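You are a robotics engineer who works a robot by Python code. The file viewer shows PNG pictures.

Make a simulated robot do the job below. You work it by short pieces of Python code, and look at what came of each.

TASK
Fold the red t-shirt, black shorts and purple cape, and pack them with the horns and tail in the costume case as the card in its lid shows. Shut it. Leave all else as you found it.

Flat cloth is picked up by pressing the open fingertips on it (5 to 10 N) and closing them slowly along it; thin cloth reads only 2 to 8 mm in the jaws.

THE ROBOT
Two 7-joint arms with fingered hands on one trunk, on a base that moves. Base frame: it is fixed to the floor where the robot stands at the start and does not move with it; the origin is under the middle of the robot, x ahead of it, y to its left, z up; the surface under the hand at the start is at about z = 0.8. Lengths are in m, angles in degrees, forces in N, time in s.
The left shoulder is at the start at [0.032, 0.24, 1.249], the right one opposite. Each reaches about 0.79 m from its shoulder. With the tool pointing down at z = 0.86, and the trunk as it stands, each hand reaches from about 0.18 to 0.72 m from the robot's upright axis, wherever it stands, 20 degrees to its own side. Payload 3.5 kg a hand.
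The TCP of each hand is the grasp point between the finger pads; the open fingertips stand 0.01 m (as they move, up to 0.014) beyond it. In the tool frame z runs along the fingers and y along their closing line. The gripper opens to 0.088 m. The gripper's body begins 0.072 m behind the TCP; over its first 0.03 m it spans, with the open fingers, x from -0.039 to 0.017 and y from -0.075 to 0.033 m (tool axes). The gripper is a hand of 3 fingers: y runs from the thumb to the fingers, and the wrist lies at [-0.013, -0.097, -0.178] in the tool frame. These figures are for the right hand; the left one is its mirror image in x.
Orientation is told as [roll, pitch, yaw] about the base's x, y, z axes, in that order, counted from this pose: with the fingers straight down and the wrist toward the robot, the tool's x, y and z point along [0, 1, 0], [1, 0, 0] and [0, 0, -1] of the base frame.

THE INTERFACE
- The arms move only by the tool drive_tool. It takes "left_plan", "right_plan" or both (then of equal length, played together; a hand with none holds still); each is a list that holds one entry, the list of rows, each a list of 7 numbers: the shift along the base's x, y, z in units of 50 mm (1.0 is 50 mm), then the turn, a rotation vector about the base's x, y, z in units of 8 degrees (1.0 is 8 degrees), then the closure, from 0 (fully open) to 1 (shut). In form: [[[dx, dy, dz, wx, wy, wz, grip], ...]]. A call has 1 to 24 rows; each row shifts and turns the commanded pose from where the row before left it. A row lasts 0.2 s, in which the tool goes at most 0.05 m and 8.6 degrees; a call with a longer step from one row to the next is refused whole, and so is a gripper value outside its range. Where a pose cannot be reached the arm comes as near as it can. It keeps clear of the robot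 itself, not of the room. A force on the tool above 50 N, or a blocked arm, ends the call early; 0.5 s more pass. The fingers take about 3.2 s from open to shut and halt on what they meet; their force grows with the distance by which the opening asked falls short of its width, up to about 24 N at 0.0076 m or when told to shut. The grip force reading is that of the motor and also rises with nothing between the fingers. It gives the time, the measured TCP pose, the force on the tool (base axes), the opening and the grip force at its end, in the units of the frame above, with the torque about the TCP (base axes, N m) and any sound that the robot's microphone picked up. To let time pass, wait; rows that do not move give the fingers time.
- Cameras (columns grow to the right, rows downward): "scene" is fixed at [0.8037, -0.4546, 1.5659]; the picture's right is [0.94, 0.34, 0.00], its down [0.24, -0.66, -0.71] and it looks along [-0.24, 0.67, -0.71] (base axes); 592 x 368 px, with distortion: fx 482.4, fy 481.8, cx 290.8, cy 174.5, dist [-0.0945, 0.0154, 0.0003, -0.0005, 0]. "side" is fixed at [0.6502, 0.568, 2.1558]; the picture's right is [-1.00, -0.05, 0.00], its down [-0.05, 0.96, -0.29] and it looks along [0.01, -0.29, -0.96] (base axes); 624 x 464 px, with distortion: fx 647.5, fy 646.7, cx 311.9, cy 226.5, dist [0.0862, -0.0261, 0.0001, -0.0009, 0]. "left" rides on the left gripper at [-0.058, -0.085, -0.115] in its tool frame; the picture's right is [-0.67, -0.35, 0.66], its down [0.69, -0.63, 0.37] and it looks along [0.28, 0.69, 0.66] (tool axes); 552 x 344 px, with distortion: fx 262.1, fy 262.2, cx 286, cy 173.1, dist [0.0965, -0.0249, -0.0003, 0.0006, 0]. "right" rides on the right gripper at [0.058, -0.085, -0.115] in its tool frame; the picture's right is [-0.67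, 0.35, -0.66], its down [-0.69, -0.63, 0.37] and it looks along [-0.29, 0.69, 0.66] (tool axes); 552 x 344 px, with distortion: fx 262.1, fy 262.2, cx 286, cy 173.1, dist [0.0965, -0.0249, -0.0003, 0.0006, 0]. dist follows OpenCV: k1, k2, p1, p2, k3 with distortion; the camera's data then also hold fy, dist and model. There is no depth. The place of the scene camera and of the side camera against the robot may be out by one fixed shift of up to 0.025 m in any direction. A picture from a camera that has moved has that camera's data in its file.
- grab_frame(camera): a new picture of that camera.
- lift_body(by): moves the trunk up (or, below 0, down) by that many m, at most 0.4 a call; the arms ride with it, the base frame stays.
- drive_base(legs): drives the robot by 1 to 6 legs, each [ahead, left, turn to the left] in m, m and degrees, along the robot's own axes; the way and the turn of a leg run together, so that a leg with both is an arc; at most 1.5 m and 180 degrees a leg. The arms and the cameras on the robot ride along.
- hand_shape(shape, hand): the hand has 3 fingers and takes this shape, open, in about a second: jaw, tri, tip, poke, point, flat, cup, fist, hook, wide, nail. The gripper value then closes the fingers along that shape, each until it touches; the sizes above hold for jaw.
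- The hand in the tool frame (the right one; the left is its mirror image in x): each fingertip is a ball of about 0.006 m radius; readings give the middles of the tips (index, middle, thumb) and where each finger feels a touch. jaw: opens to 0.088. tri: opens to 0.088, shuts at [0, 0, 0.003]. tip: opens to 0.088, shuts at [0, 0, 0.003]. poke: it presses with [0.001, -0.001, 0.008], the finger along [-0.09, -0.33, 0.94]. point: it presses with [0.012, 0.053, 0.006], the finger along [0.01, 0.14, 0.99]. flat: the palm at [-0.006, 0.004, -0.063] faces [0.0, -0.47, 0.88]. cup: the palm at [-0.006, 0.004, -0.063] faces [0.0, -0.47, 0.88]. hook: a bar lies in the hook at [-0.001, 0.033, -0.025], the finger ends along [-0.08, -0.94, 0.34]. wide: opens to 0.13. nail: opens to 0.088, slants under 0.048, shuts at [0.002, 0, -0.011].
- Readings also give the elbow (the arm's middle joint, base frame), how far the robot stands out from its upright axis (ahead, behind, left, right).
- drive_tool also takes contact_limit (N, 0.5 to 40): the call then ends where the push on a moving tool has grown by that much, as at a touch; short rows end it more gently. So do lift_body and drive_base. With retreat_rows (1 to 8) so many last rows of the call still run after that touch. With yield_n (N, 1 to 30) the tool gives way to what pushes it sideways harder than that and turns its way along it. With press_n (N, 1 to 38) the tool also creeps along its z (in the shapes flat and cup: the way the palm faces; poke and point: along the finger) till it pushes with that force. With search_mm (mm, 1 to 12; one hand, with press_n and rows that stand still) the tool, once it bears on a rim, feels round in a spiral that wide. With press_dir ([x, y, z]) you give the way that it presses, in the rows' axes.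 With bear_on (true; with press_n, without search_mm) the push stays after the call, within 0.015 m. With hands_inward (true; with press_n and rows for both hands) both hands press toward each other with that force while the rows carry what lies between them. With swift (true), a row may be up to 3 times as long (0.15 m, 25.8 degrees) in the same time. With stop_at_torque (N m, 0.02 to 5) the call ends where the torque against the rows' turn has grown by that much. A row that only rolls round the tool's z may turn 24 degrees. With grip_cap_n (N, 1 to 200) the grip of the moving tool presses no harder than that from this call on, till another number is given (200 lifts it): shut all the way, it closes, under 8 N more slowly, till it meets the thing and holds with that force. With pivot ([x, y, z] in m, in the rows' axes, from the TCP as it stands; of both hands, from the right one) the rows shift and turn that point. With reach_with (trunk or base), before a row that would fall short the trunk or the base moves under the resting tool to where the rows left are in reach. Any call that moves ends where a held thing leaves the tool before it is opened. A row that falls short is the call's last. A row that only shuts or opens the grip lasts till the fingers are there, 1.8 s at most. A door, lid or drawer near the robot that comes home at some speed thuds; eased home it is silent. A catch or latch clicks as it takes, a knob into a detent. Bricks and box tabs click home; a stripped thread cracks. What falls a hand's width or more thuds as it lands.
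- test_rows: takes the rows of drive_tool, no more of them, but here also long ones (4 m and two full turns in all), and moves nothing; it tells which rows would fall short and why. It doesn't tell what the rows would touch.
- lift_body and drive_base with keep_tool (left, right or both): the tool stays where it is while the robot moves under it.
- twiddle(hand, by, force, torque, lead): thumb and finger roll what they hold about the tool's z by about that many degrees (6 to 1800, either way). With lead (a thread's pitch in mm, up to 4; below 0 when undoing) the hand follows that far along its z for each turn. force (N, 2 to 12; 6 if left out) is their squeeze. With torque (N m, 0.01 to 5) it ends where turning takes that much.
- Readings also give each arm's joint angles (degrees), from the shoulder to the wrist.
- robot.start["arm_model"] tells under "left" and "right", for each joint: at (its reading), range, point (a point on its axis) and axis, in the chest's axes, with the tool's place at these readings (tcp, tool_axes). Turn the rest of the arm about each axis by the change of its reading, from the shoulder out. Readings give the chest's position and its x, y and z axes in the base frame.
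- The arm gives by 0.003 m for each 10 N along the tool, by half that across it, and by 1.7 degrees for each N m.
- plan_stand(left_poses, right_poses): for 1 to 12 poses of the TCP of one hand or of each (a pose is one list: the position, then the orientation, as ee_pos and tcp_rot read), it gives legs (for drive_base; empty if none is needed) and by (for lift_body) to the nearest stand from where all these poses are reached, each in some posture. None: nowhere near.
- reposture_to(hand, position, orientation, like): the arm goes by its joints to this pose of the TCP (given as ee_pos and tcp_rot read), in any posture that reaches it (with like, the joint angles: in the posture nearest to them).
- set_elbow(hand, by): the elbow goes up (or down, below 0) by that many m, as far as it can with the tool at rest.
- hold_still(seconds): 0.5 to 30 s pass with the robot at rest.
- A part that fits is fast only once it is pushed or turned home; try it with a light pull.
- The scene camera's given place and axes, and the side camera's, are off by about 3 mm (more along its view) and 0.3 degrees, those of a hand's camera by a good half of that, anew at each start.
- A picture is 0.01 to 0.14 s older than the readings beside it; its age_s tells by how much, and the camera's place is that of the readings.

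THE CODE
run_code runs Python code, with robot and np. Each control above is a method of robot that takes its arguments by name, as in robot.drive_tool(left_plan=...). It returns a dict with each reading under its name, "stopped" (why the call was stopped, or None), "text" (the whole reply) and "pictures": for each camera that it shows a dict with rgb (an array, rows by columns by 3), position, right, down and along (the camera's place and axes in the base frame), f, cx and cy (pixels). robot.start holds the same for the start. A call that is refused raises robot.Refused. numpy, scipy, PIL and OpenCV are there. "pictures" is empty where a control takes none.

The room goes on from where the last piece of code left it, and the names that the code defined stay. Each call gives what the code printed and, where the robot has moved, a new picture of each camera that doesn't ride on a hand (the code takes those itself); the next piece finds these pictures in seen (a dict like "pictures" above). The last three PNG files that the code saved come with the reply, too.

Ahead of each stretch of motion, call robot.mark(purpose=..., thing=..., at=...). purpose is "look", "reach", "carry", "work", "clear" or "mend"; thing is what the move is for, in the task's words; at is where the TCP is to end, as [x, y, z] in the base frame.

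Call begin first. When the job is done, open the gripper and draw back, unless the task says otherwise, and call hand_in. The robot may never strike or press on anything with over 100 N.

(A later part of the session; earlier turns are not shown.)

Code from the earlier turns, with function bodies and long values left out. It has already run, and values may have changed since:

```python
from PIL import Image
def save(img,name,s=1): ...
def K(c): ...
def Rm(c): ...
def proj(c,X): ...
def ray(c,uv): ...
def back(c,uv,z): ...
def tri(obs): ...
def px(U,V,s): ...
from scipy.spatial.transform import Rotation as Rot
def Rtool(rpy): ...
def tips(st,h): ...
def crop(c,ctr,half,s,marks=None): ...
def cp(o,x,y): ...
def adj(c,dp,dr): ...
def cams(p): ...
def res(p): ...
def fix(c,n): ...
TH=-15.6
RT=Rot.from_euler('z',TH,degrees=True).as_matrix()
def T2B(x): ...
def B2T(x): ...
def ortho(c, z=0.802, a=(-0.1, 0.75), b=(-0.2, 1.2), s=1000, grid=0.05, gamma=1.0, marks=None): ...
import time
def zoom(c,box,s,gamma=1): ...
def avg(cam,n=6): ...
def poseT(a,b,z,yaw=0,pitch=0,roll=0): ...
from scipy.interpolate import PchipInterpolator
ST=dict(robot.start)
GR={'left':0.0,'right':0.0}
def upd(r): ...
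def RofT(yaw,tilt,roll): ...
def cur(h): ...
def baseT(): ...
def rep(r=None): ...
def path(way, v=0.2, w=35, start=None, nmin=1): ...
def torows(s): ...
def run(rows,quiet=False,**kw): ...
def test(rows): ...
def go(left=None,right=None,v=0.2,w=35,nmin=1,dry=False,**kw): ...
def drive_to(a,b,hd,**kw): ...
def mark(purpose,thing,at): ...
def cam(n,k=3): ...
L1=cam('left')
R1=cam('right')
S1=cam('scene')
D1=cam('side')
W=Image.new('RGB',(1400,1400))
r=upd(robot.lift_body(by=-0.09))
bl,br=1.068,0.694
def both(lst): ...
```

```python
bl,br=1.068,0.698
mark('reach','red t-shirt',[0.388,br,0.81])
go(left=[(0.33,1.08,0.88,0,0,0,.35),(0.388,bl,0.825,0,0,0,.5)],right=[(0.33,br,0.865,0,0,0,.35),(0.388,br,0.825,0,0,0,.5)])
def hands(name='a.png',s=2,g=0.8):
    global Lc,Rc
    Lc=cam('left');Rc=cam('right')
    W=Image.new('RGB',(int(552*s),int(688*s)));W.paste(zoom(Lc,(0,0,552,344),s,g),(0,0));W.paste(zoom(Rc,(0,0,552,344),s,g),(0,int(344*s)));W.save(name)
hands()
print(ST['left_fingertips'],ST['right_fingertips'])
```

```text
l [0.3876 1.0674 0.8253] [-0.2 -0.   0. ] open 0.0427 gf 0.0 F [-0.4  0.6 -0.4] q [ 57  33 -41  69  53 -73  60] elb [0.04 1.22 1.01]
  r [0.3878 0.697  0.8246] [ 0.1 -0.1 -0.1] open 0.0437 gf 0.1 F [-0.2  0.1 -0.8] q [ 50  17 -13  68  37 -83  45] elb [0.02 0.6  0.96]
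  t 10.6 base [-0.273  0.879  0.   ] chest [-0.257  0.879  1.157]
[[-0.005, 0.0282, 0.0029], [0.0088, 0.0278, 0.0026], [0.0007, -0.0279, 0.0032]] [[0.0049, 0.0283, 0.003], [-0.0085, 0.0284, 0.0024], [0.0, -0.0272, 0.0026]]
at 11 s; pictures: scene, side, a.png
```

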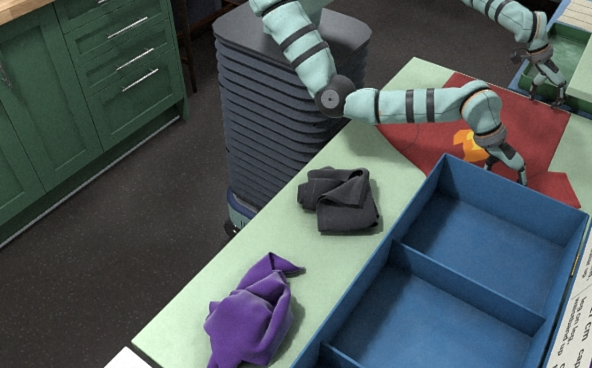

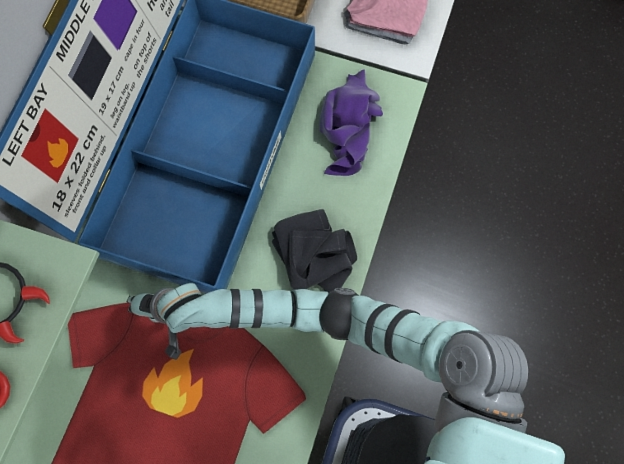

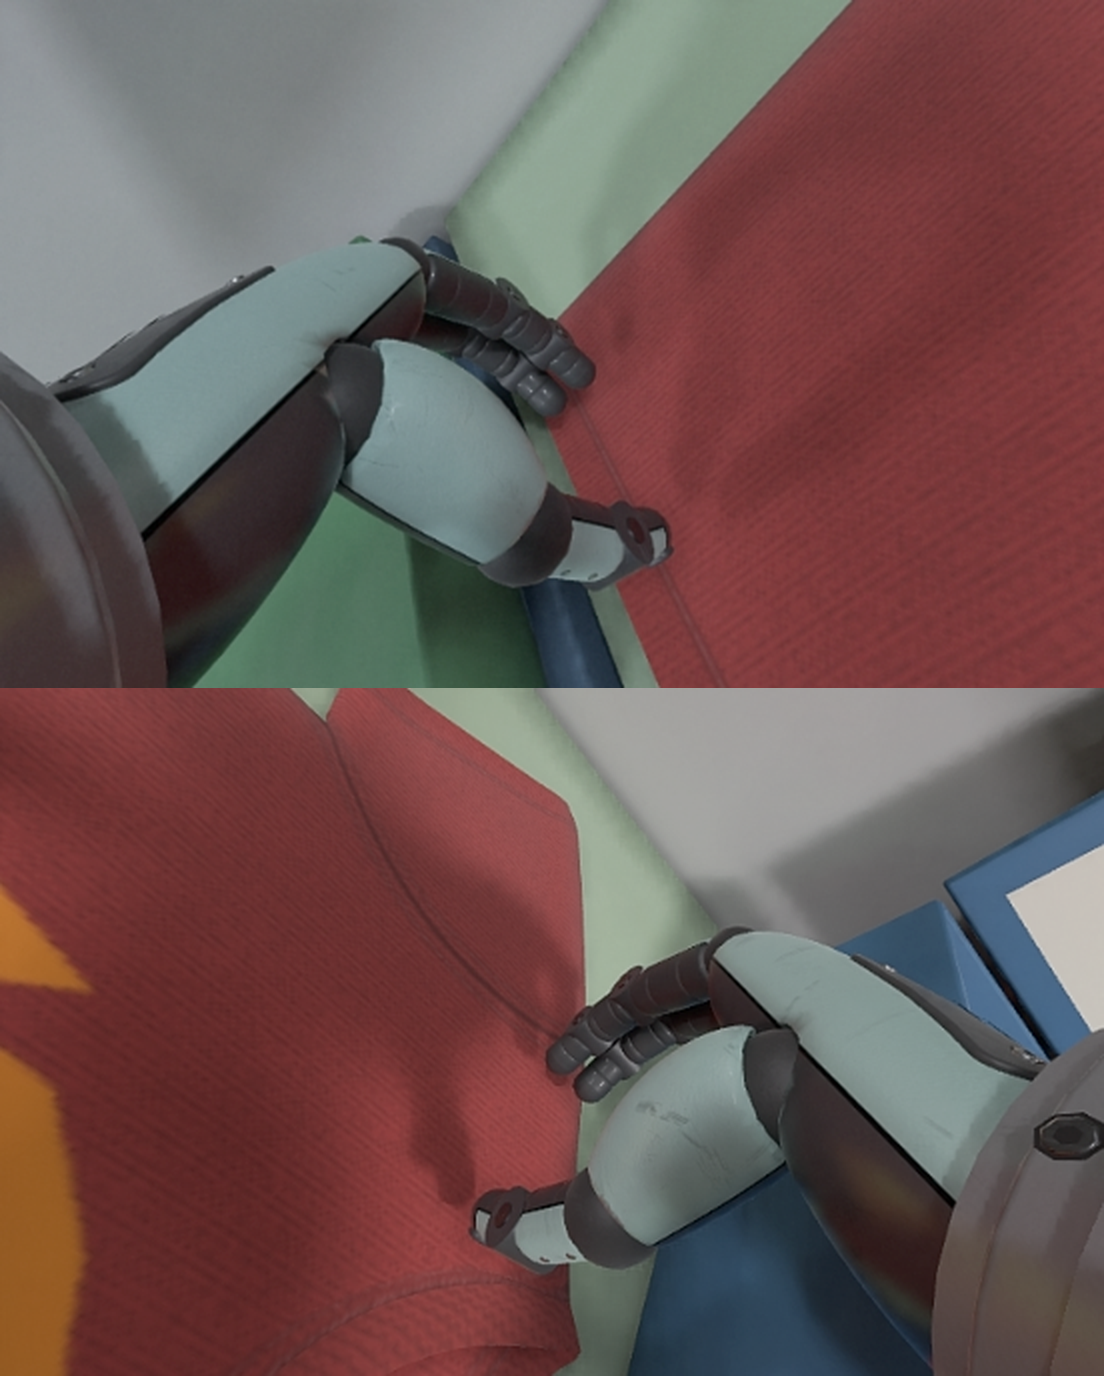

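```python
def press(hs,n=7,dz=0.0,rows=3,**kw):
    R={h:np.array([[0,0,-dz/0.05/rows,0,0,0,GR[h]]]*rows) for h in hs}
    return run(R,press_n=n,**kw)
def close(hs,n=7,k=10,g=1.0,**kw):
    R={h:np.array([[0,0,0,0,0,0,x] for x in list(np.linspace(GR[h],g,k+1)[1:])+[g]]) for h in hs}
    if n: kw['press_n']=n
    return run(R,**kw)
HB=('left','right')
r=press(HB,7,0.008);print(r['text'])
```

```text
l [0.3868 1.0673 0.8111] [-0.2  0.1 -0.1] open 0.0427 gf 0.0 F [1.1 0.8 6.1] q [ 57  32 -42  67  51 -70  58] elb [0.04 1.22 1.01]
  r [0.3878 0.6978 0.811 ] [ 0.1  0.2 -0.1] open 0.044 gf 0.0 F [1.  0.9 5.9] q [ 49  17 -14  66  35 -79  44] elb [0.02 0.6  0.96]
  t 11.6 base [-0.273  0.879  0.   ] chest [-0.26   0.879  1.157]
clock: 11.6
left_ee_pos: [1.0713, 0.7288, 0.8111]
left_tcp_rot: [-0.1, -0.1, -15.8]
left_wrist_force: [1.3, 0.5, 6.1]
left_ft_torque: [0.11, -0.07, 0.08]
left_opening: 0.0427
left_gripper_force: 0.0
left_shape: jaw
left_fingertips: [[-0.005, 0.0282, 0.0029], [0.0088, 0.0278, 0.0026], [0.0007, -0.0279, 0.0032]]
left_joint angles: [56.6, 32.2, -42.0, 66.7, 51.4, -70.3, 58.4]
left_elbow: [0.773, 0.968, 1.006]
right_ee_pos: [0.9729, 0.3726, 0.811]
right_tcp_rot: [-0.1, -0.2, -15.5]
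right_wrist_force: [1.2, 0.6, 5.9]
right_ft_torque: [-0.13, 0.12, 0.0]
right_opening: 0.044
right_gripper_force: 0.0
right_shape: jaw
right_fingertips: [[0.0049, 0.0283, 0.003], [-0.0085, 0.0284, 0.0024], [0.0003, -0.029, 0.0019]]
right_joint angles: [49.2, 16.7, -14.0, 66.1, 35.4, -79.0, 43.8]
right_elbow: [0.588, 0.377, 0.957]
left joints allow a turn about the tool's z of: [60.0, -70.0]
right joints allow a turn about the tool's z of: [70.0, -60.0]
trunk travel left (down, up): [-0.233, 0.221]
robot x, y, heading: [0.3847, 0.7247, -15.6]
stands out: [0.72, 0.26, 0.42, 0.35]
chest position: [0.398, 0.7217, 1.157]
chest axes: [[0.9554, -0.2645, -0.1315], [0.2668, 0.9638, -0.0004], [0.1268, -0.0347, 0.9913]]
at 12 s; pictures: scene, side
```

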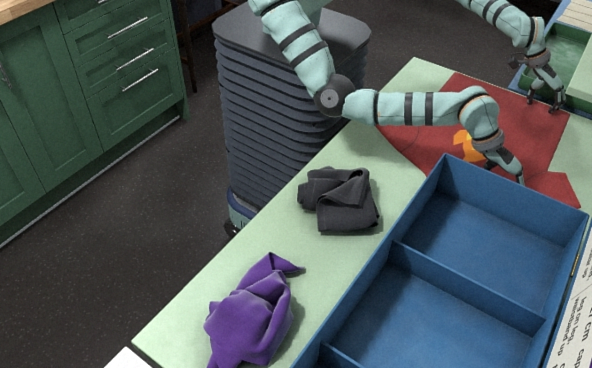

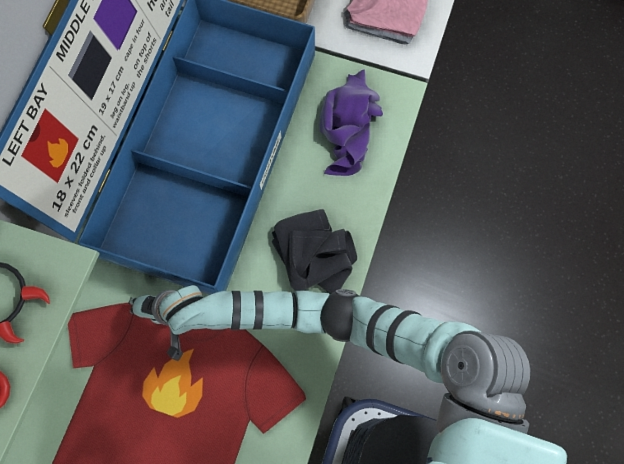

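```python
mark('work','red t-shirt',[0.388,br,0.811])
t=time.time()
r=close(HB,7,10);print(time.time()-t)
hands()
```

```text
l [0.3879 1.0671 0.8102] [-0.2  0.3 -0.1] open 0.0081 gf 24.2 F [-0.2  1.3  8.6] q [ 57  32 -42  66  51 -70  58] elb [0.04 1.22 1.  ]
  r [0.3877 0.6986 0.81  ] [0.1 0.2 0.1] open 0.0062 gf 23.9 F [0.5 2.2 7.1] q [ 49  17 -14  66  35 -79  44] elb [0.02 0.6  0.96]
  t 15.7 base [-0.273  0.879  0.   ] chest [-0.26   0.879  1.157]
78.70415925979614
at 16 s; pictures: scene, side, a.png
```

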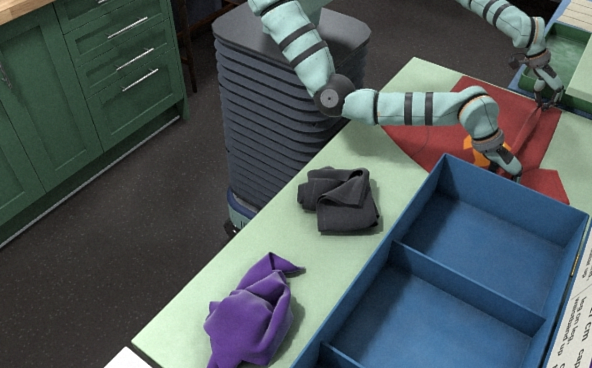

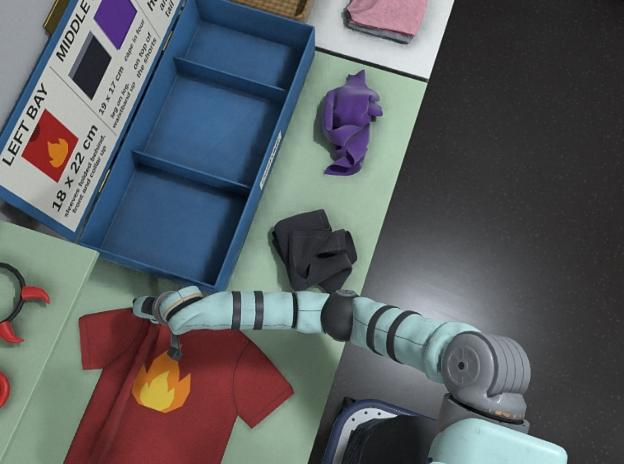

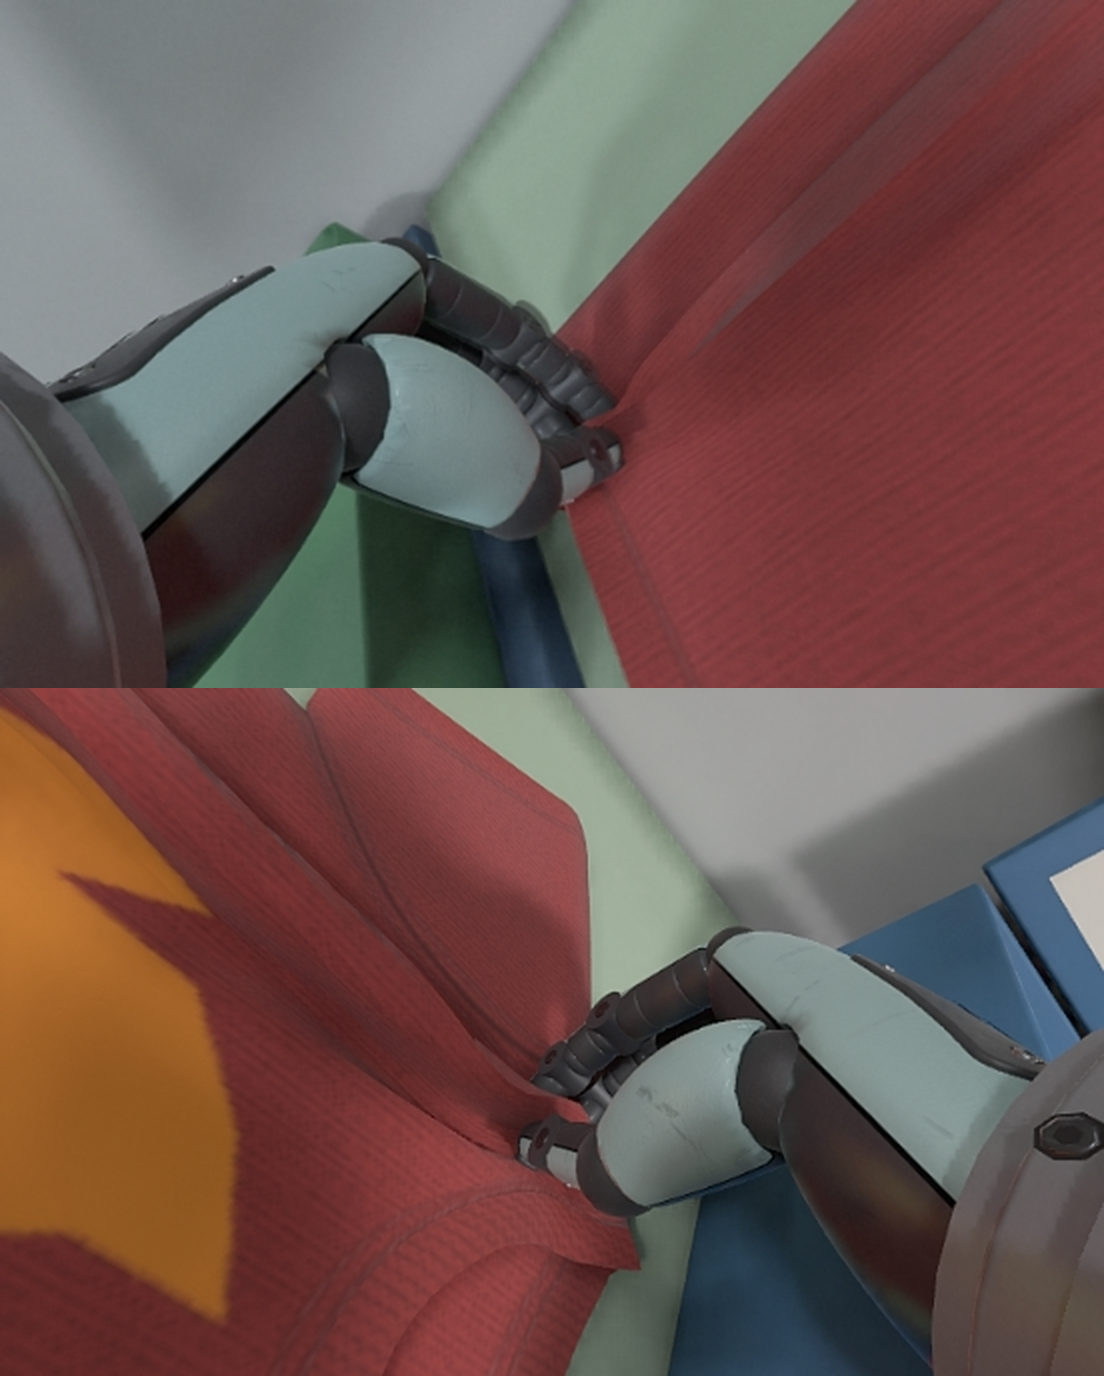

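```python
mark('work','red t-shirt',[0.38,br,1.18])
t=time.time()
r=go(**both([(0.38,0.88,3,1),(0.365,1.0,15,1)]),v=0.14);print(time.time()-t)
hands()
```

```text
l [0.3648 1.0676 0.9955] [ 0.3 14.3  0.1] open 0.0046 gf 23.7 F [-1.   0.2  1.3] q [ 59  44 -34  98  56 -92  75] elb [0.03 1.27 1.05]
  r [0.3651 0.6968 0.9962] [-0.1 14.6  0. ] open 0.0038 gf 23.9 F [0.4 1.7 0. ] q [  50   18   -6   98   42 -105   54] elb [0.02 0.59 0.96]
  t 18.5 base [-0.273  0.879  0.   ] chest [-0.258  0.879  1.157]
46.476752042770386
at 20 s; pictures: scene, side, a.png
```

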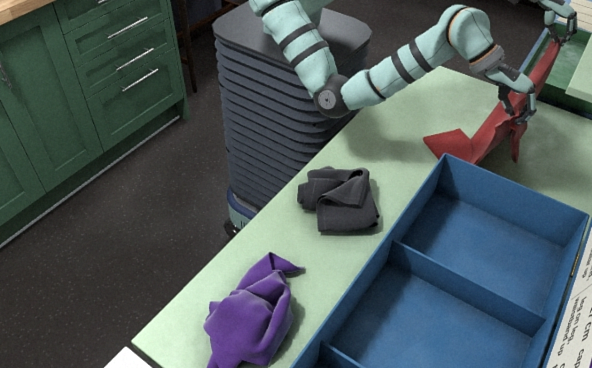

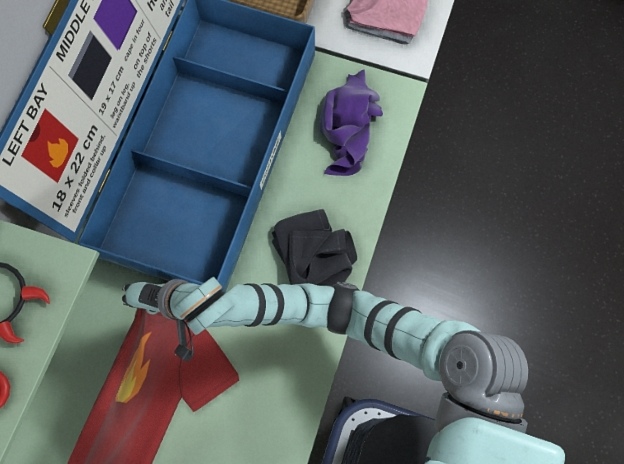

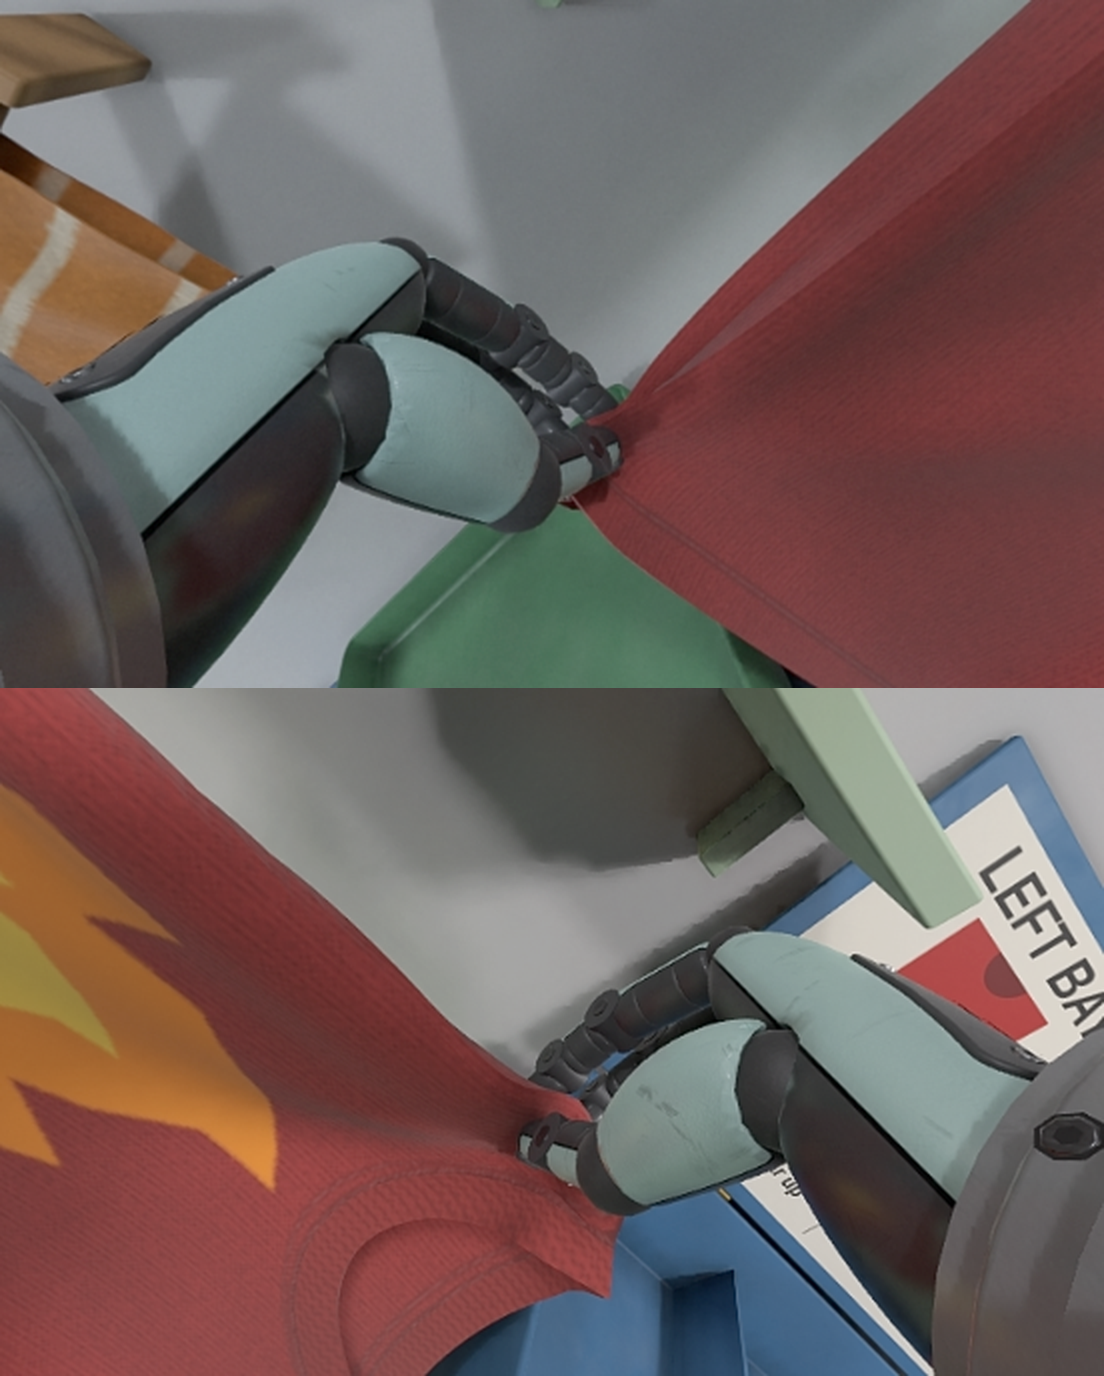

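```python
Sc=cam('scene');zoom(Sc,(400,0,592,200),5,0.8).save('a.png')
r=go(**both([(0.365,1.085,20,1)]),v=0.14)
r=upd(robot.lift_body(by=0.085));rep(r)
Sc=cam('scene');zoom(Sc,(400,0,592,200),5,0.8).save('b.png')
hands('c.png')
```

```text
l [0.3658 1.0687 1.085 ] [-0.1 20.2  0.1] open 0.0046 gf 23.8 F [ 1.1 -1.2  0.2] q [ 66  46 -29 101  62 -98  76] elb [0.04 1.27 1.08]
  r [0.3652 0.6978 1.0843] [ 0.1 19.9 -0.3] open 0.0038 gf 24.0 F [ 0.6  2.  -1. ] q [  58   18   -2  101   45 -114   55] elb [0.05 0.6  1.  ]
  t 21.4 base [-0.273  0.879  0.   ] chest [-0.257  0.879  1.157]
  l [0.3659 1.069  1.1684] [-0.1 20.1  0.1] open 0.0046 gf 24.6 F [-0.8 -0.4  0.7] q [ 60  38 -25  94  56 -97  68] elb [0.03 1.24 1.15]
  r [0.3661 0.6987 1.1679] [ 0.  20.1  0. ] open 0.0038 gf 23.8 F [ 0.1  1.1 -1.2] q [  56    7    7   94   33 -107   42] elb [0.03 0.65 1.09]
  t 23.3 base [-0.273  0.879  0.   ] chest [-0.282  0.88   1.243]
at 25 s; pictures: scene, side, a.png, b.png, c.png
```

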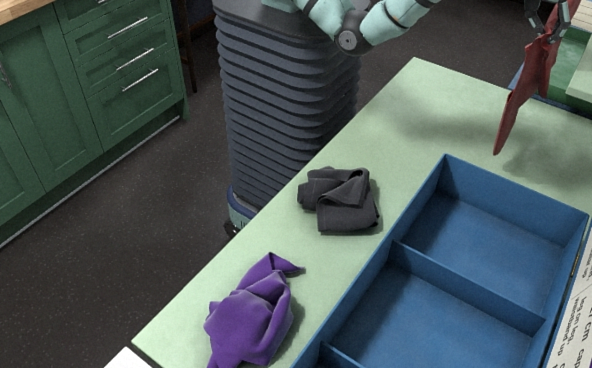

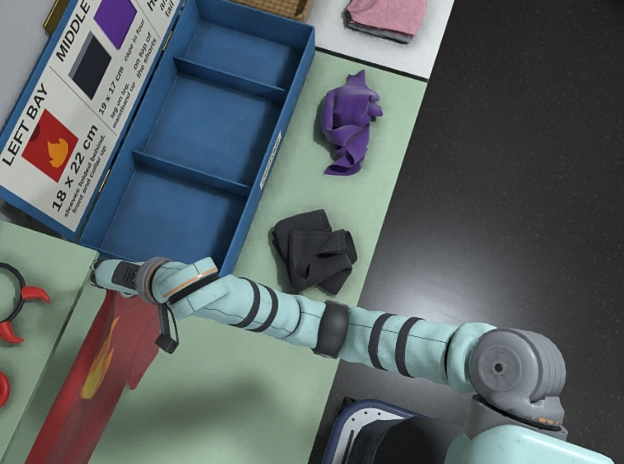

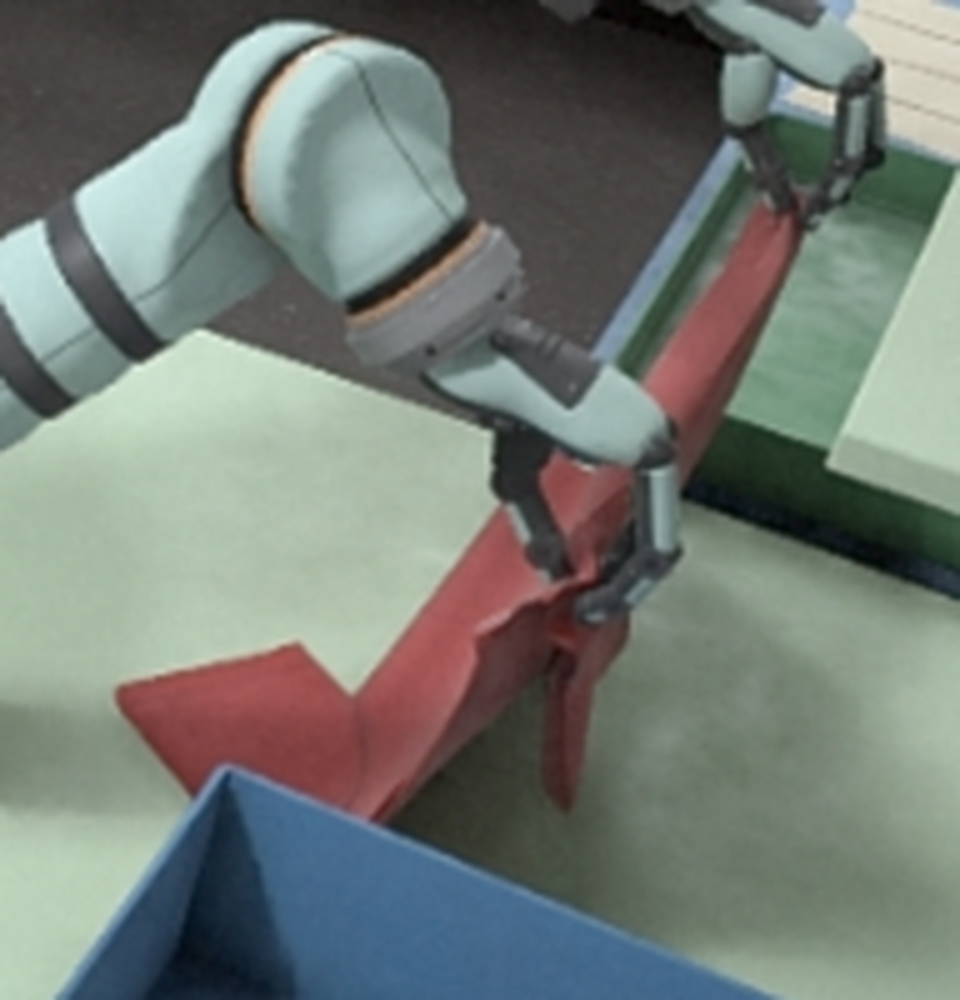

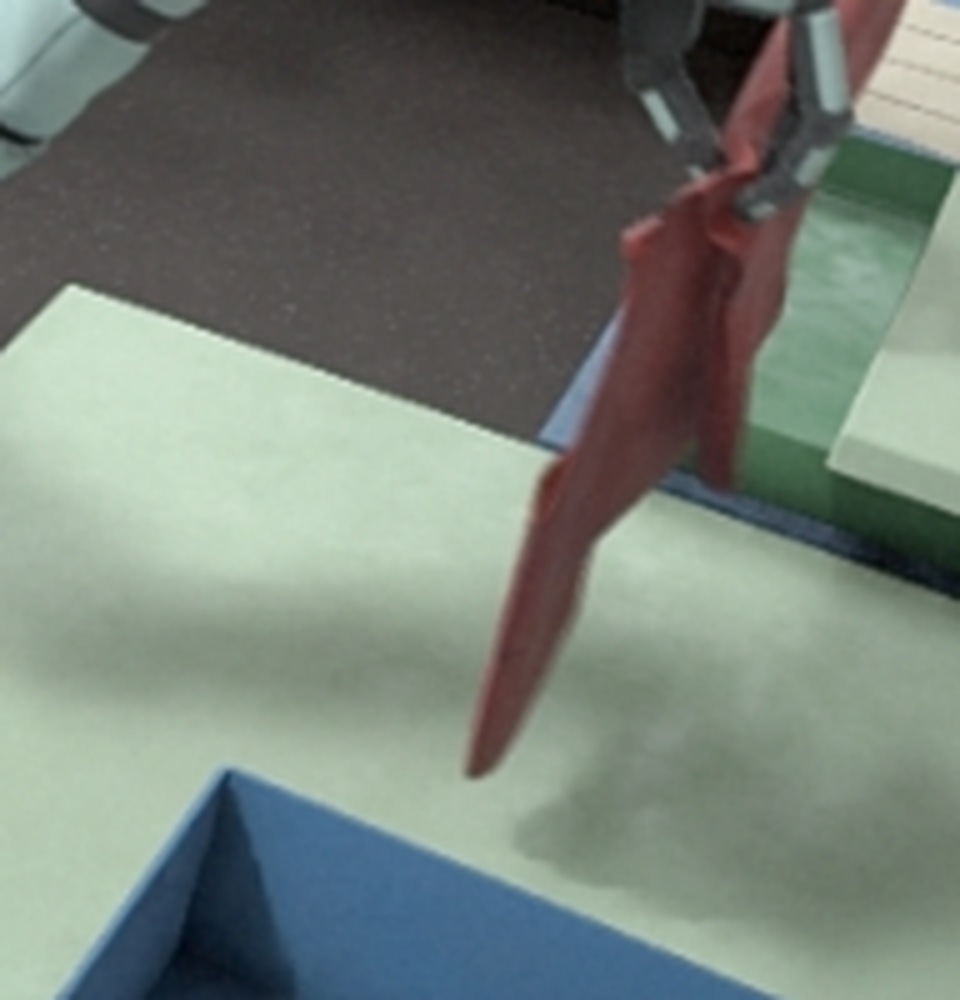

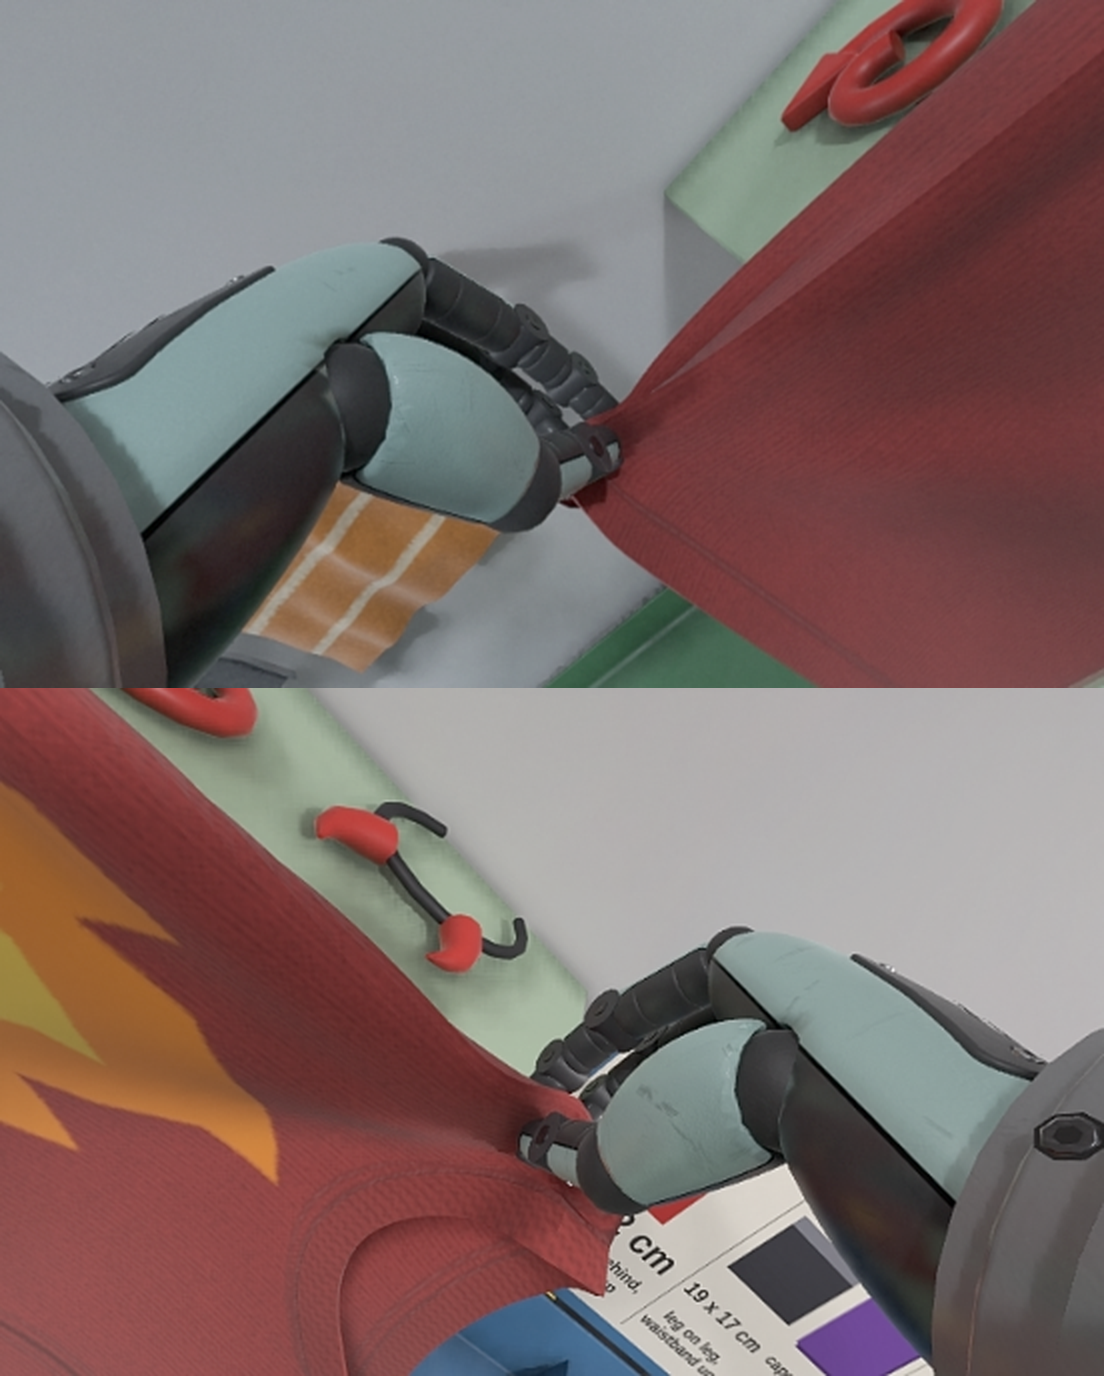

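```python
LS,RS=Lc,Rc
Dc=cam('side')
X,e=tri([(Sc,[400+478/5,776/5]),(Dc,[133,389])]);print(B2T(X),e)
print(B2T(back(Sc,[[400+478/5,776/5]],0.825)))
zoom(Dc,(20,260,220,464),5,0.8).save('a.png')
lay=[(0.392,1.162,20,1),(0.385,1.143,20,1),(0.35,1.122,20,1),(0.2,0.972,20,1),(0.045,0.821,20,1)]
go(**both(lay),dry=True)
```

```text
[0.3598 0.8413 0.7834] [array([7.8, 0.1]), array([9.2, 0.2])]
[[0.3485 0.7779 0.825 ]]
TEST n=14 k=1 ['every row is in reach']
at 25 s; pictures: scene, side, a.png
```

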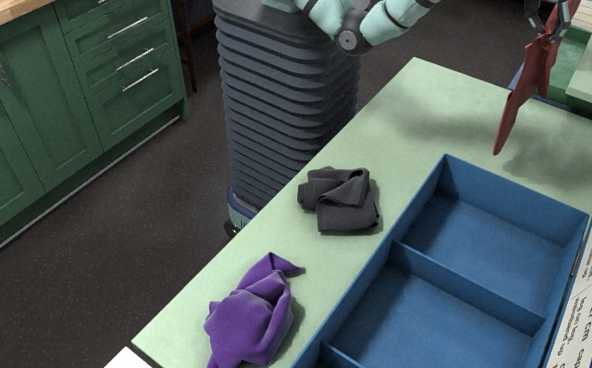

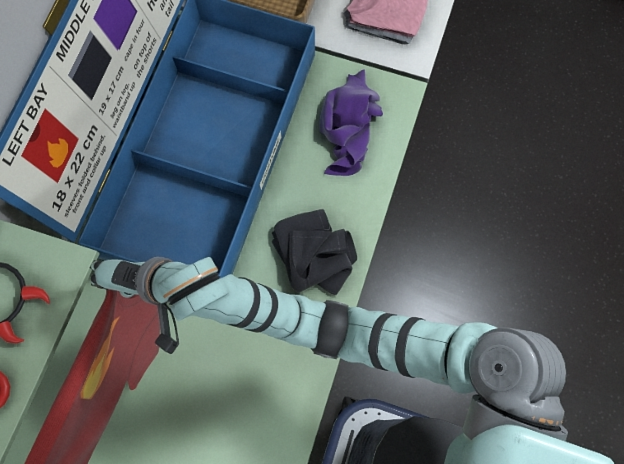

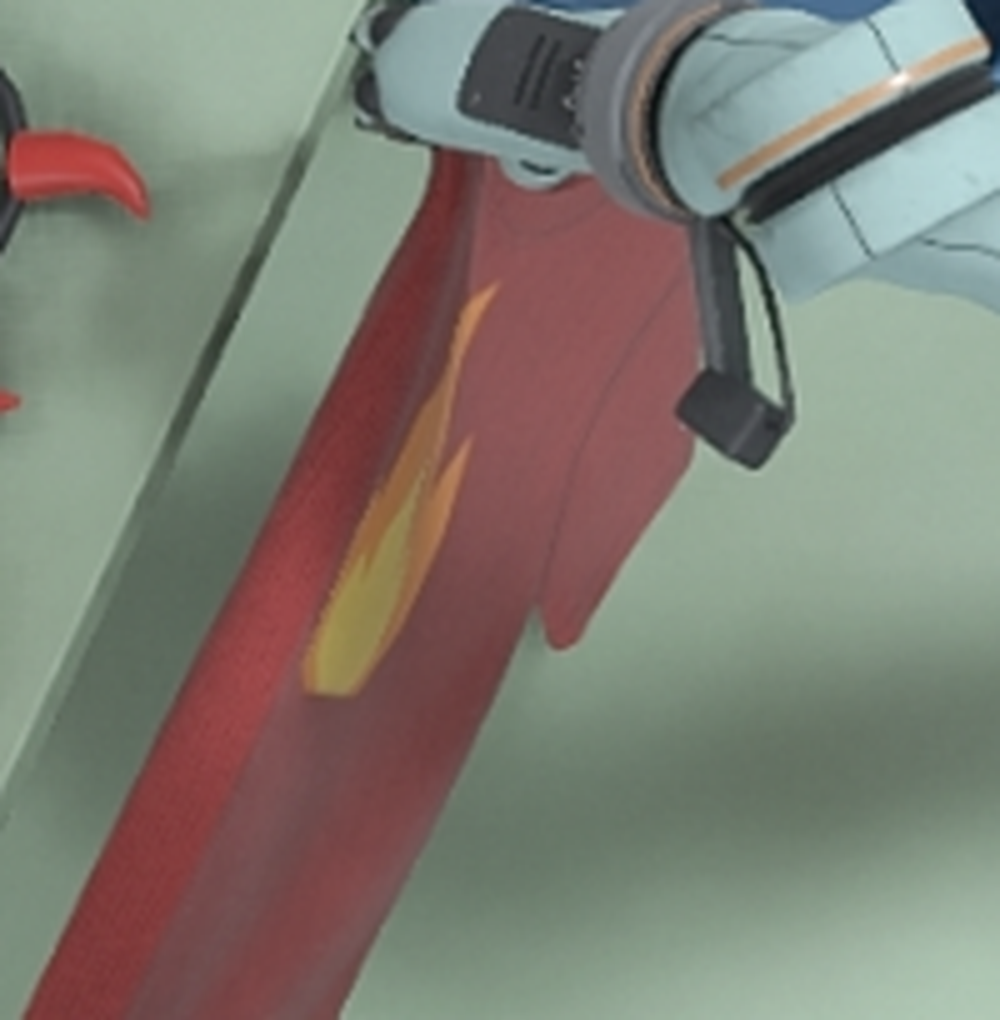

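```python
mark('work','red t-shirt',[0.045,br,0.821])
lay=[(0.394,1.160,20,1),(0.388,1.141,20,1),(0.345,1.124,20,1),(0.25,1.028,20,1)]
r=go(**both(lay),v=[0.07,0.07,0.1,0.14])
Sc=cam('scene');zoom(Sc,(370,0,592,220),5,0.8).save('a.png')
```

```text
l [0.2487 1.0675 1.0295] [-0.1 20.  -0. ] open 0.0046 gf 23.9 F [-0.7  0.3  2. ] q [ 33  41 -29 121  40 -95  79] elb [-0.07  1.29  1.05]
  r [0.2483 0.6976 1.0295] [ 0.  20.1  0. ] open 0.0038 gf 24.1 F [ 0.2  1.  -0.9] q [  24   14  -10  120   31 -100   52] elb [-0.1   0.58  0.98]
  t 27.6 base [-0.273  0.879  0.   ] chest [-0.283  0.879  1.243]
at 28 s; pictures: scene, side, a.png
```

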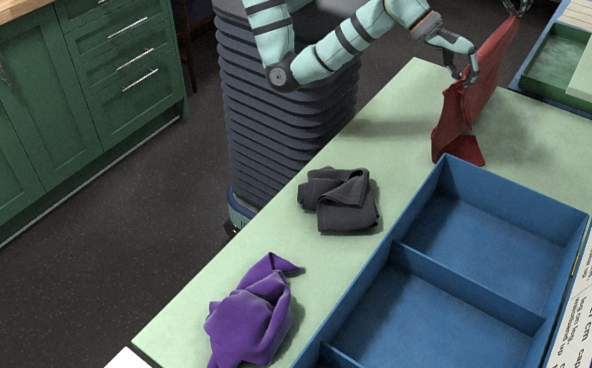

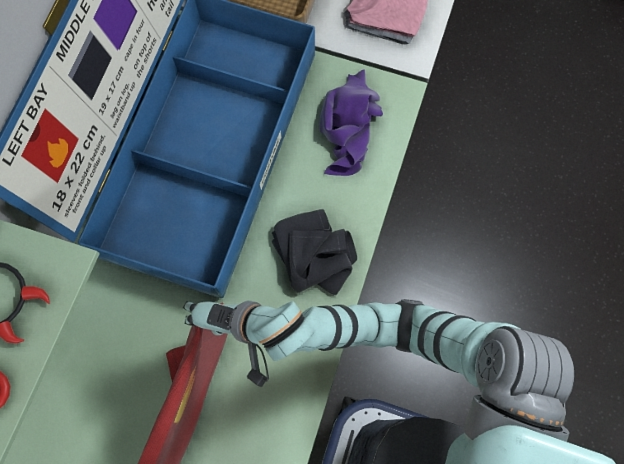

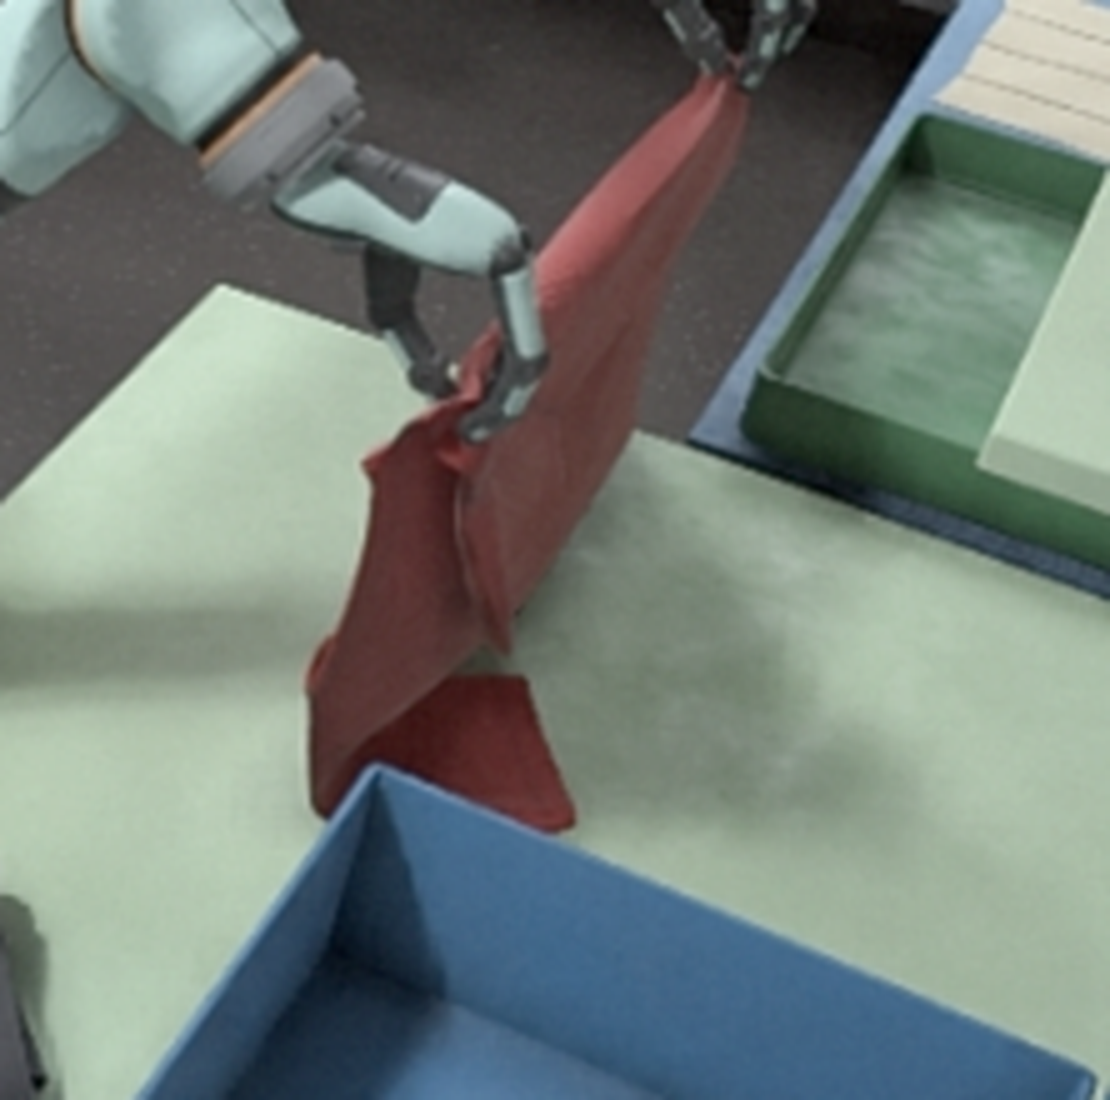

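```python
print(B2T(back(Sc,[[370+575/5,822/5]],0.802)))
lay=[(0.175,0.962,20,1),(0.1,0.89,20,1),(0.028,0.822,20,1)]
if go(**both(lay),dry=True):
    r=go(**both(lay),v=0.13)
Sc=cam('scene');Dc=cam('side');zoom(Sc,(330,20,550,220),5,0.8).save('a.png')
def maps(name='b.png',a=(-0.05,0.5),b=(0.5,1.15),s=1300,z=0.805,cs=None,g=0.8):
    cs=cs or (Sc,Dc)
    ims=[ortho(c,z=z,a=a,b=b,s=s,gamma=g) for c in cs]
    nc=min(2,len(ims));nr=(len(ims)+1)//2
    W=Image.new('RGB',(ims[0].width*nc,ims[0].height*nr))
    for i,im in enumerate(ims): W.paste(im,((i%2)*im.width,(i//2)*im.height))
    W.save(name)
hands('c.png');maps(cs=(Sc,Dc,Lc,Rc))
```

```text
[[0.3357 0.7609 0.802 ]]
TEST n=9 k=1 ['every row is in reach']
  l [0.0282 1.0683 0.8219] [ 0.  20.  -0.1] open 0.0046 gf 23.4 F [-0.7 -0.8  0.9] q [ -8  45 -51 127 -18 -70  96] elb [-0.28  1.32  1.01]
  r [0.0288 0.6975 0.8227] [ 0.  19.7 -0.3] open 0.0038 gf 23.8 F [-0.2  1.  -0.9] q [-24  24 -32 126 -19 -53  62] elb [-0.37  0.54  0.98]
  t 32.5 base [-0.273  0.879  0.   ] chest [-0.286  0.879  1.243]
at 33 s; pictures: scene, side, a.png, c.png, b.png
```

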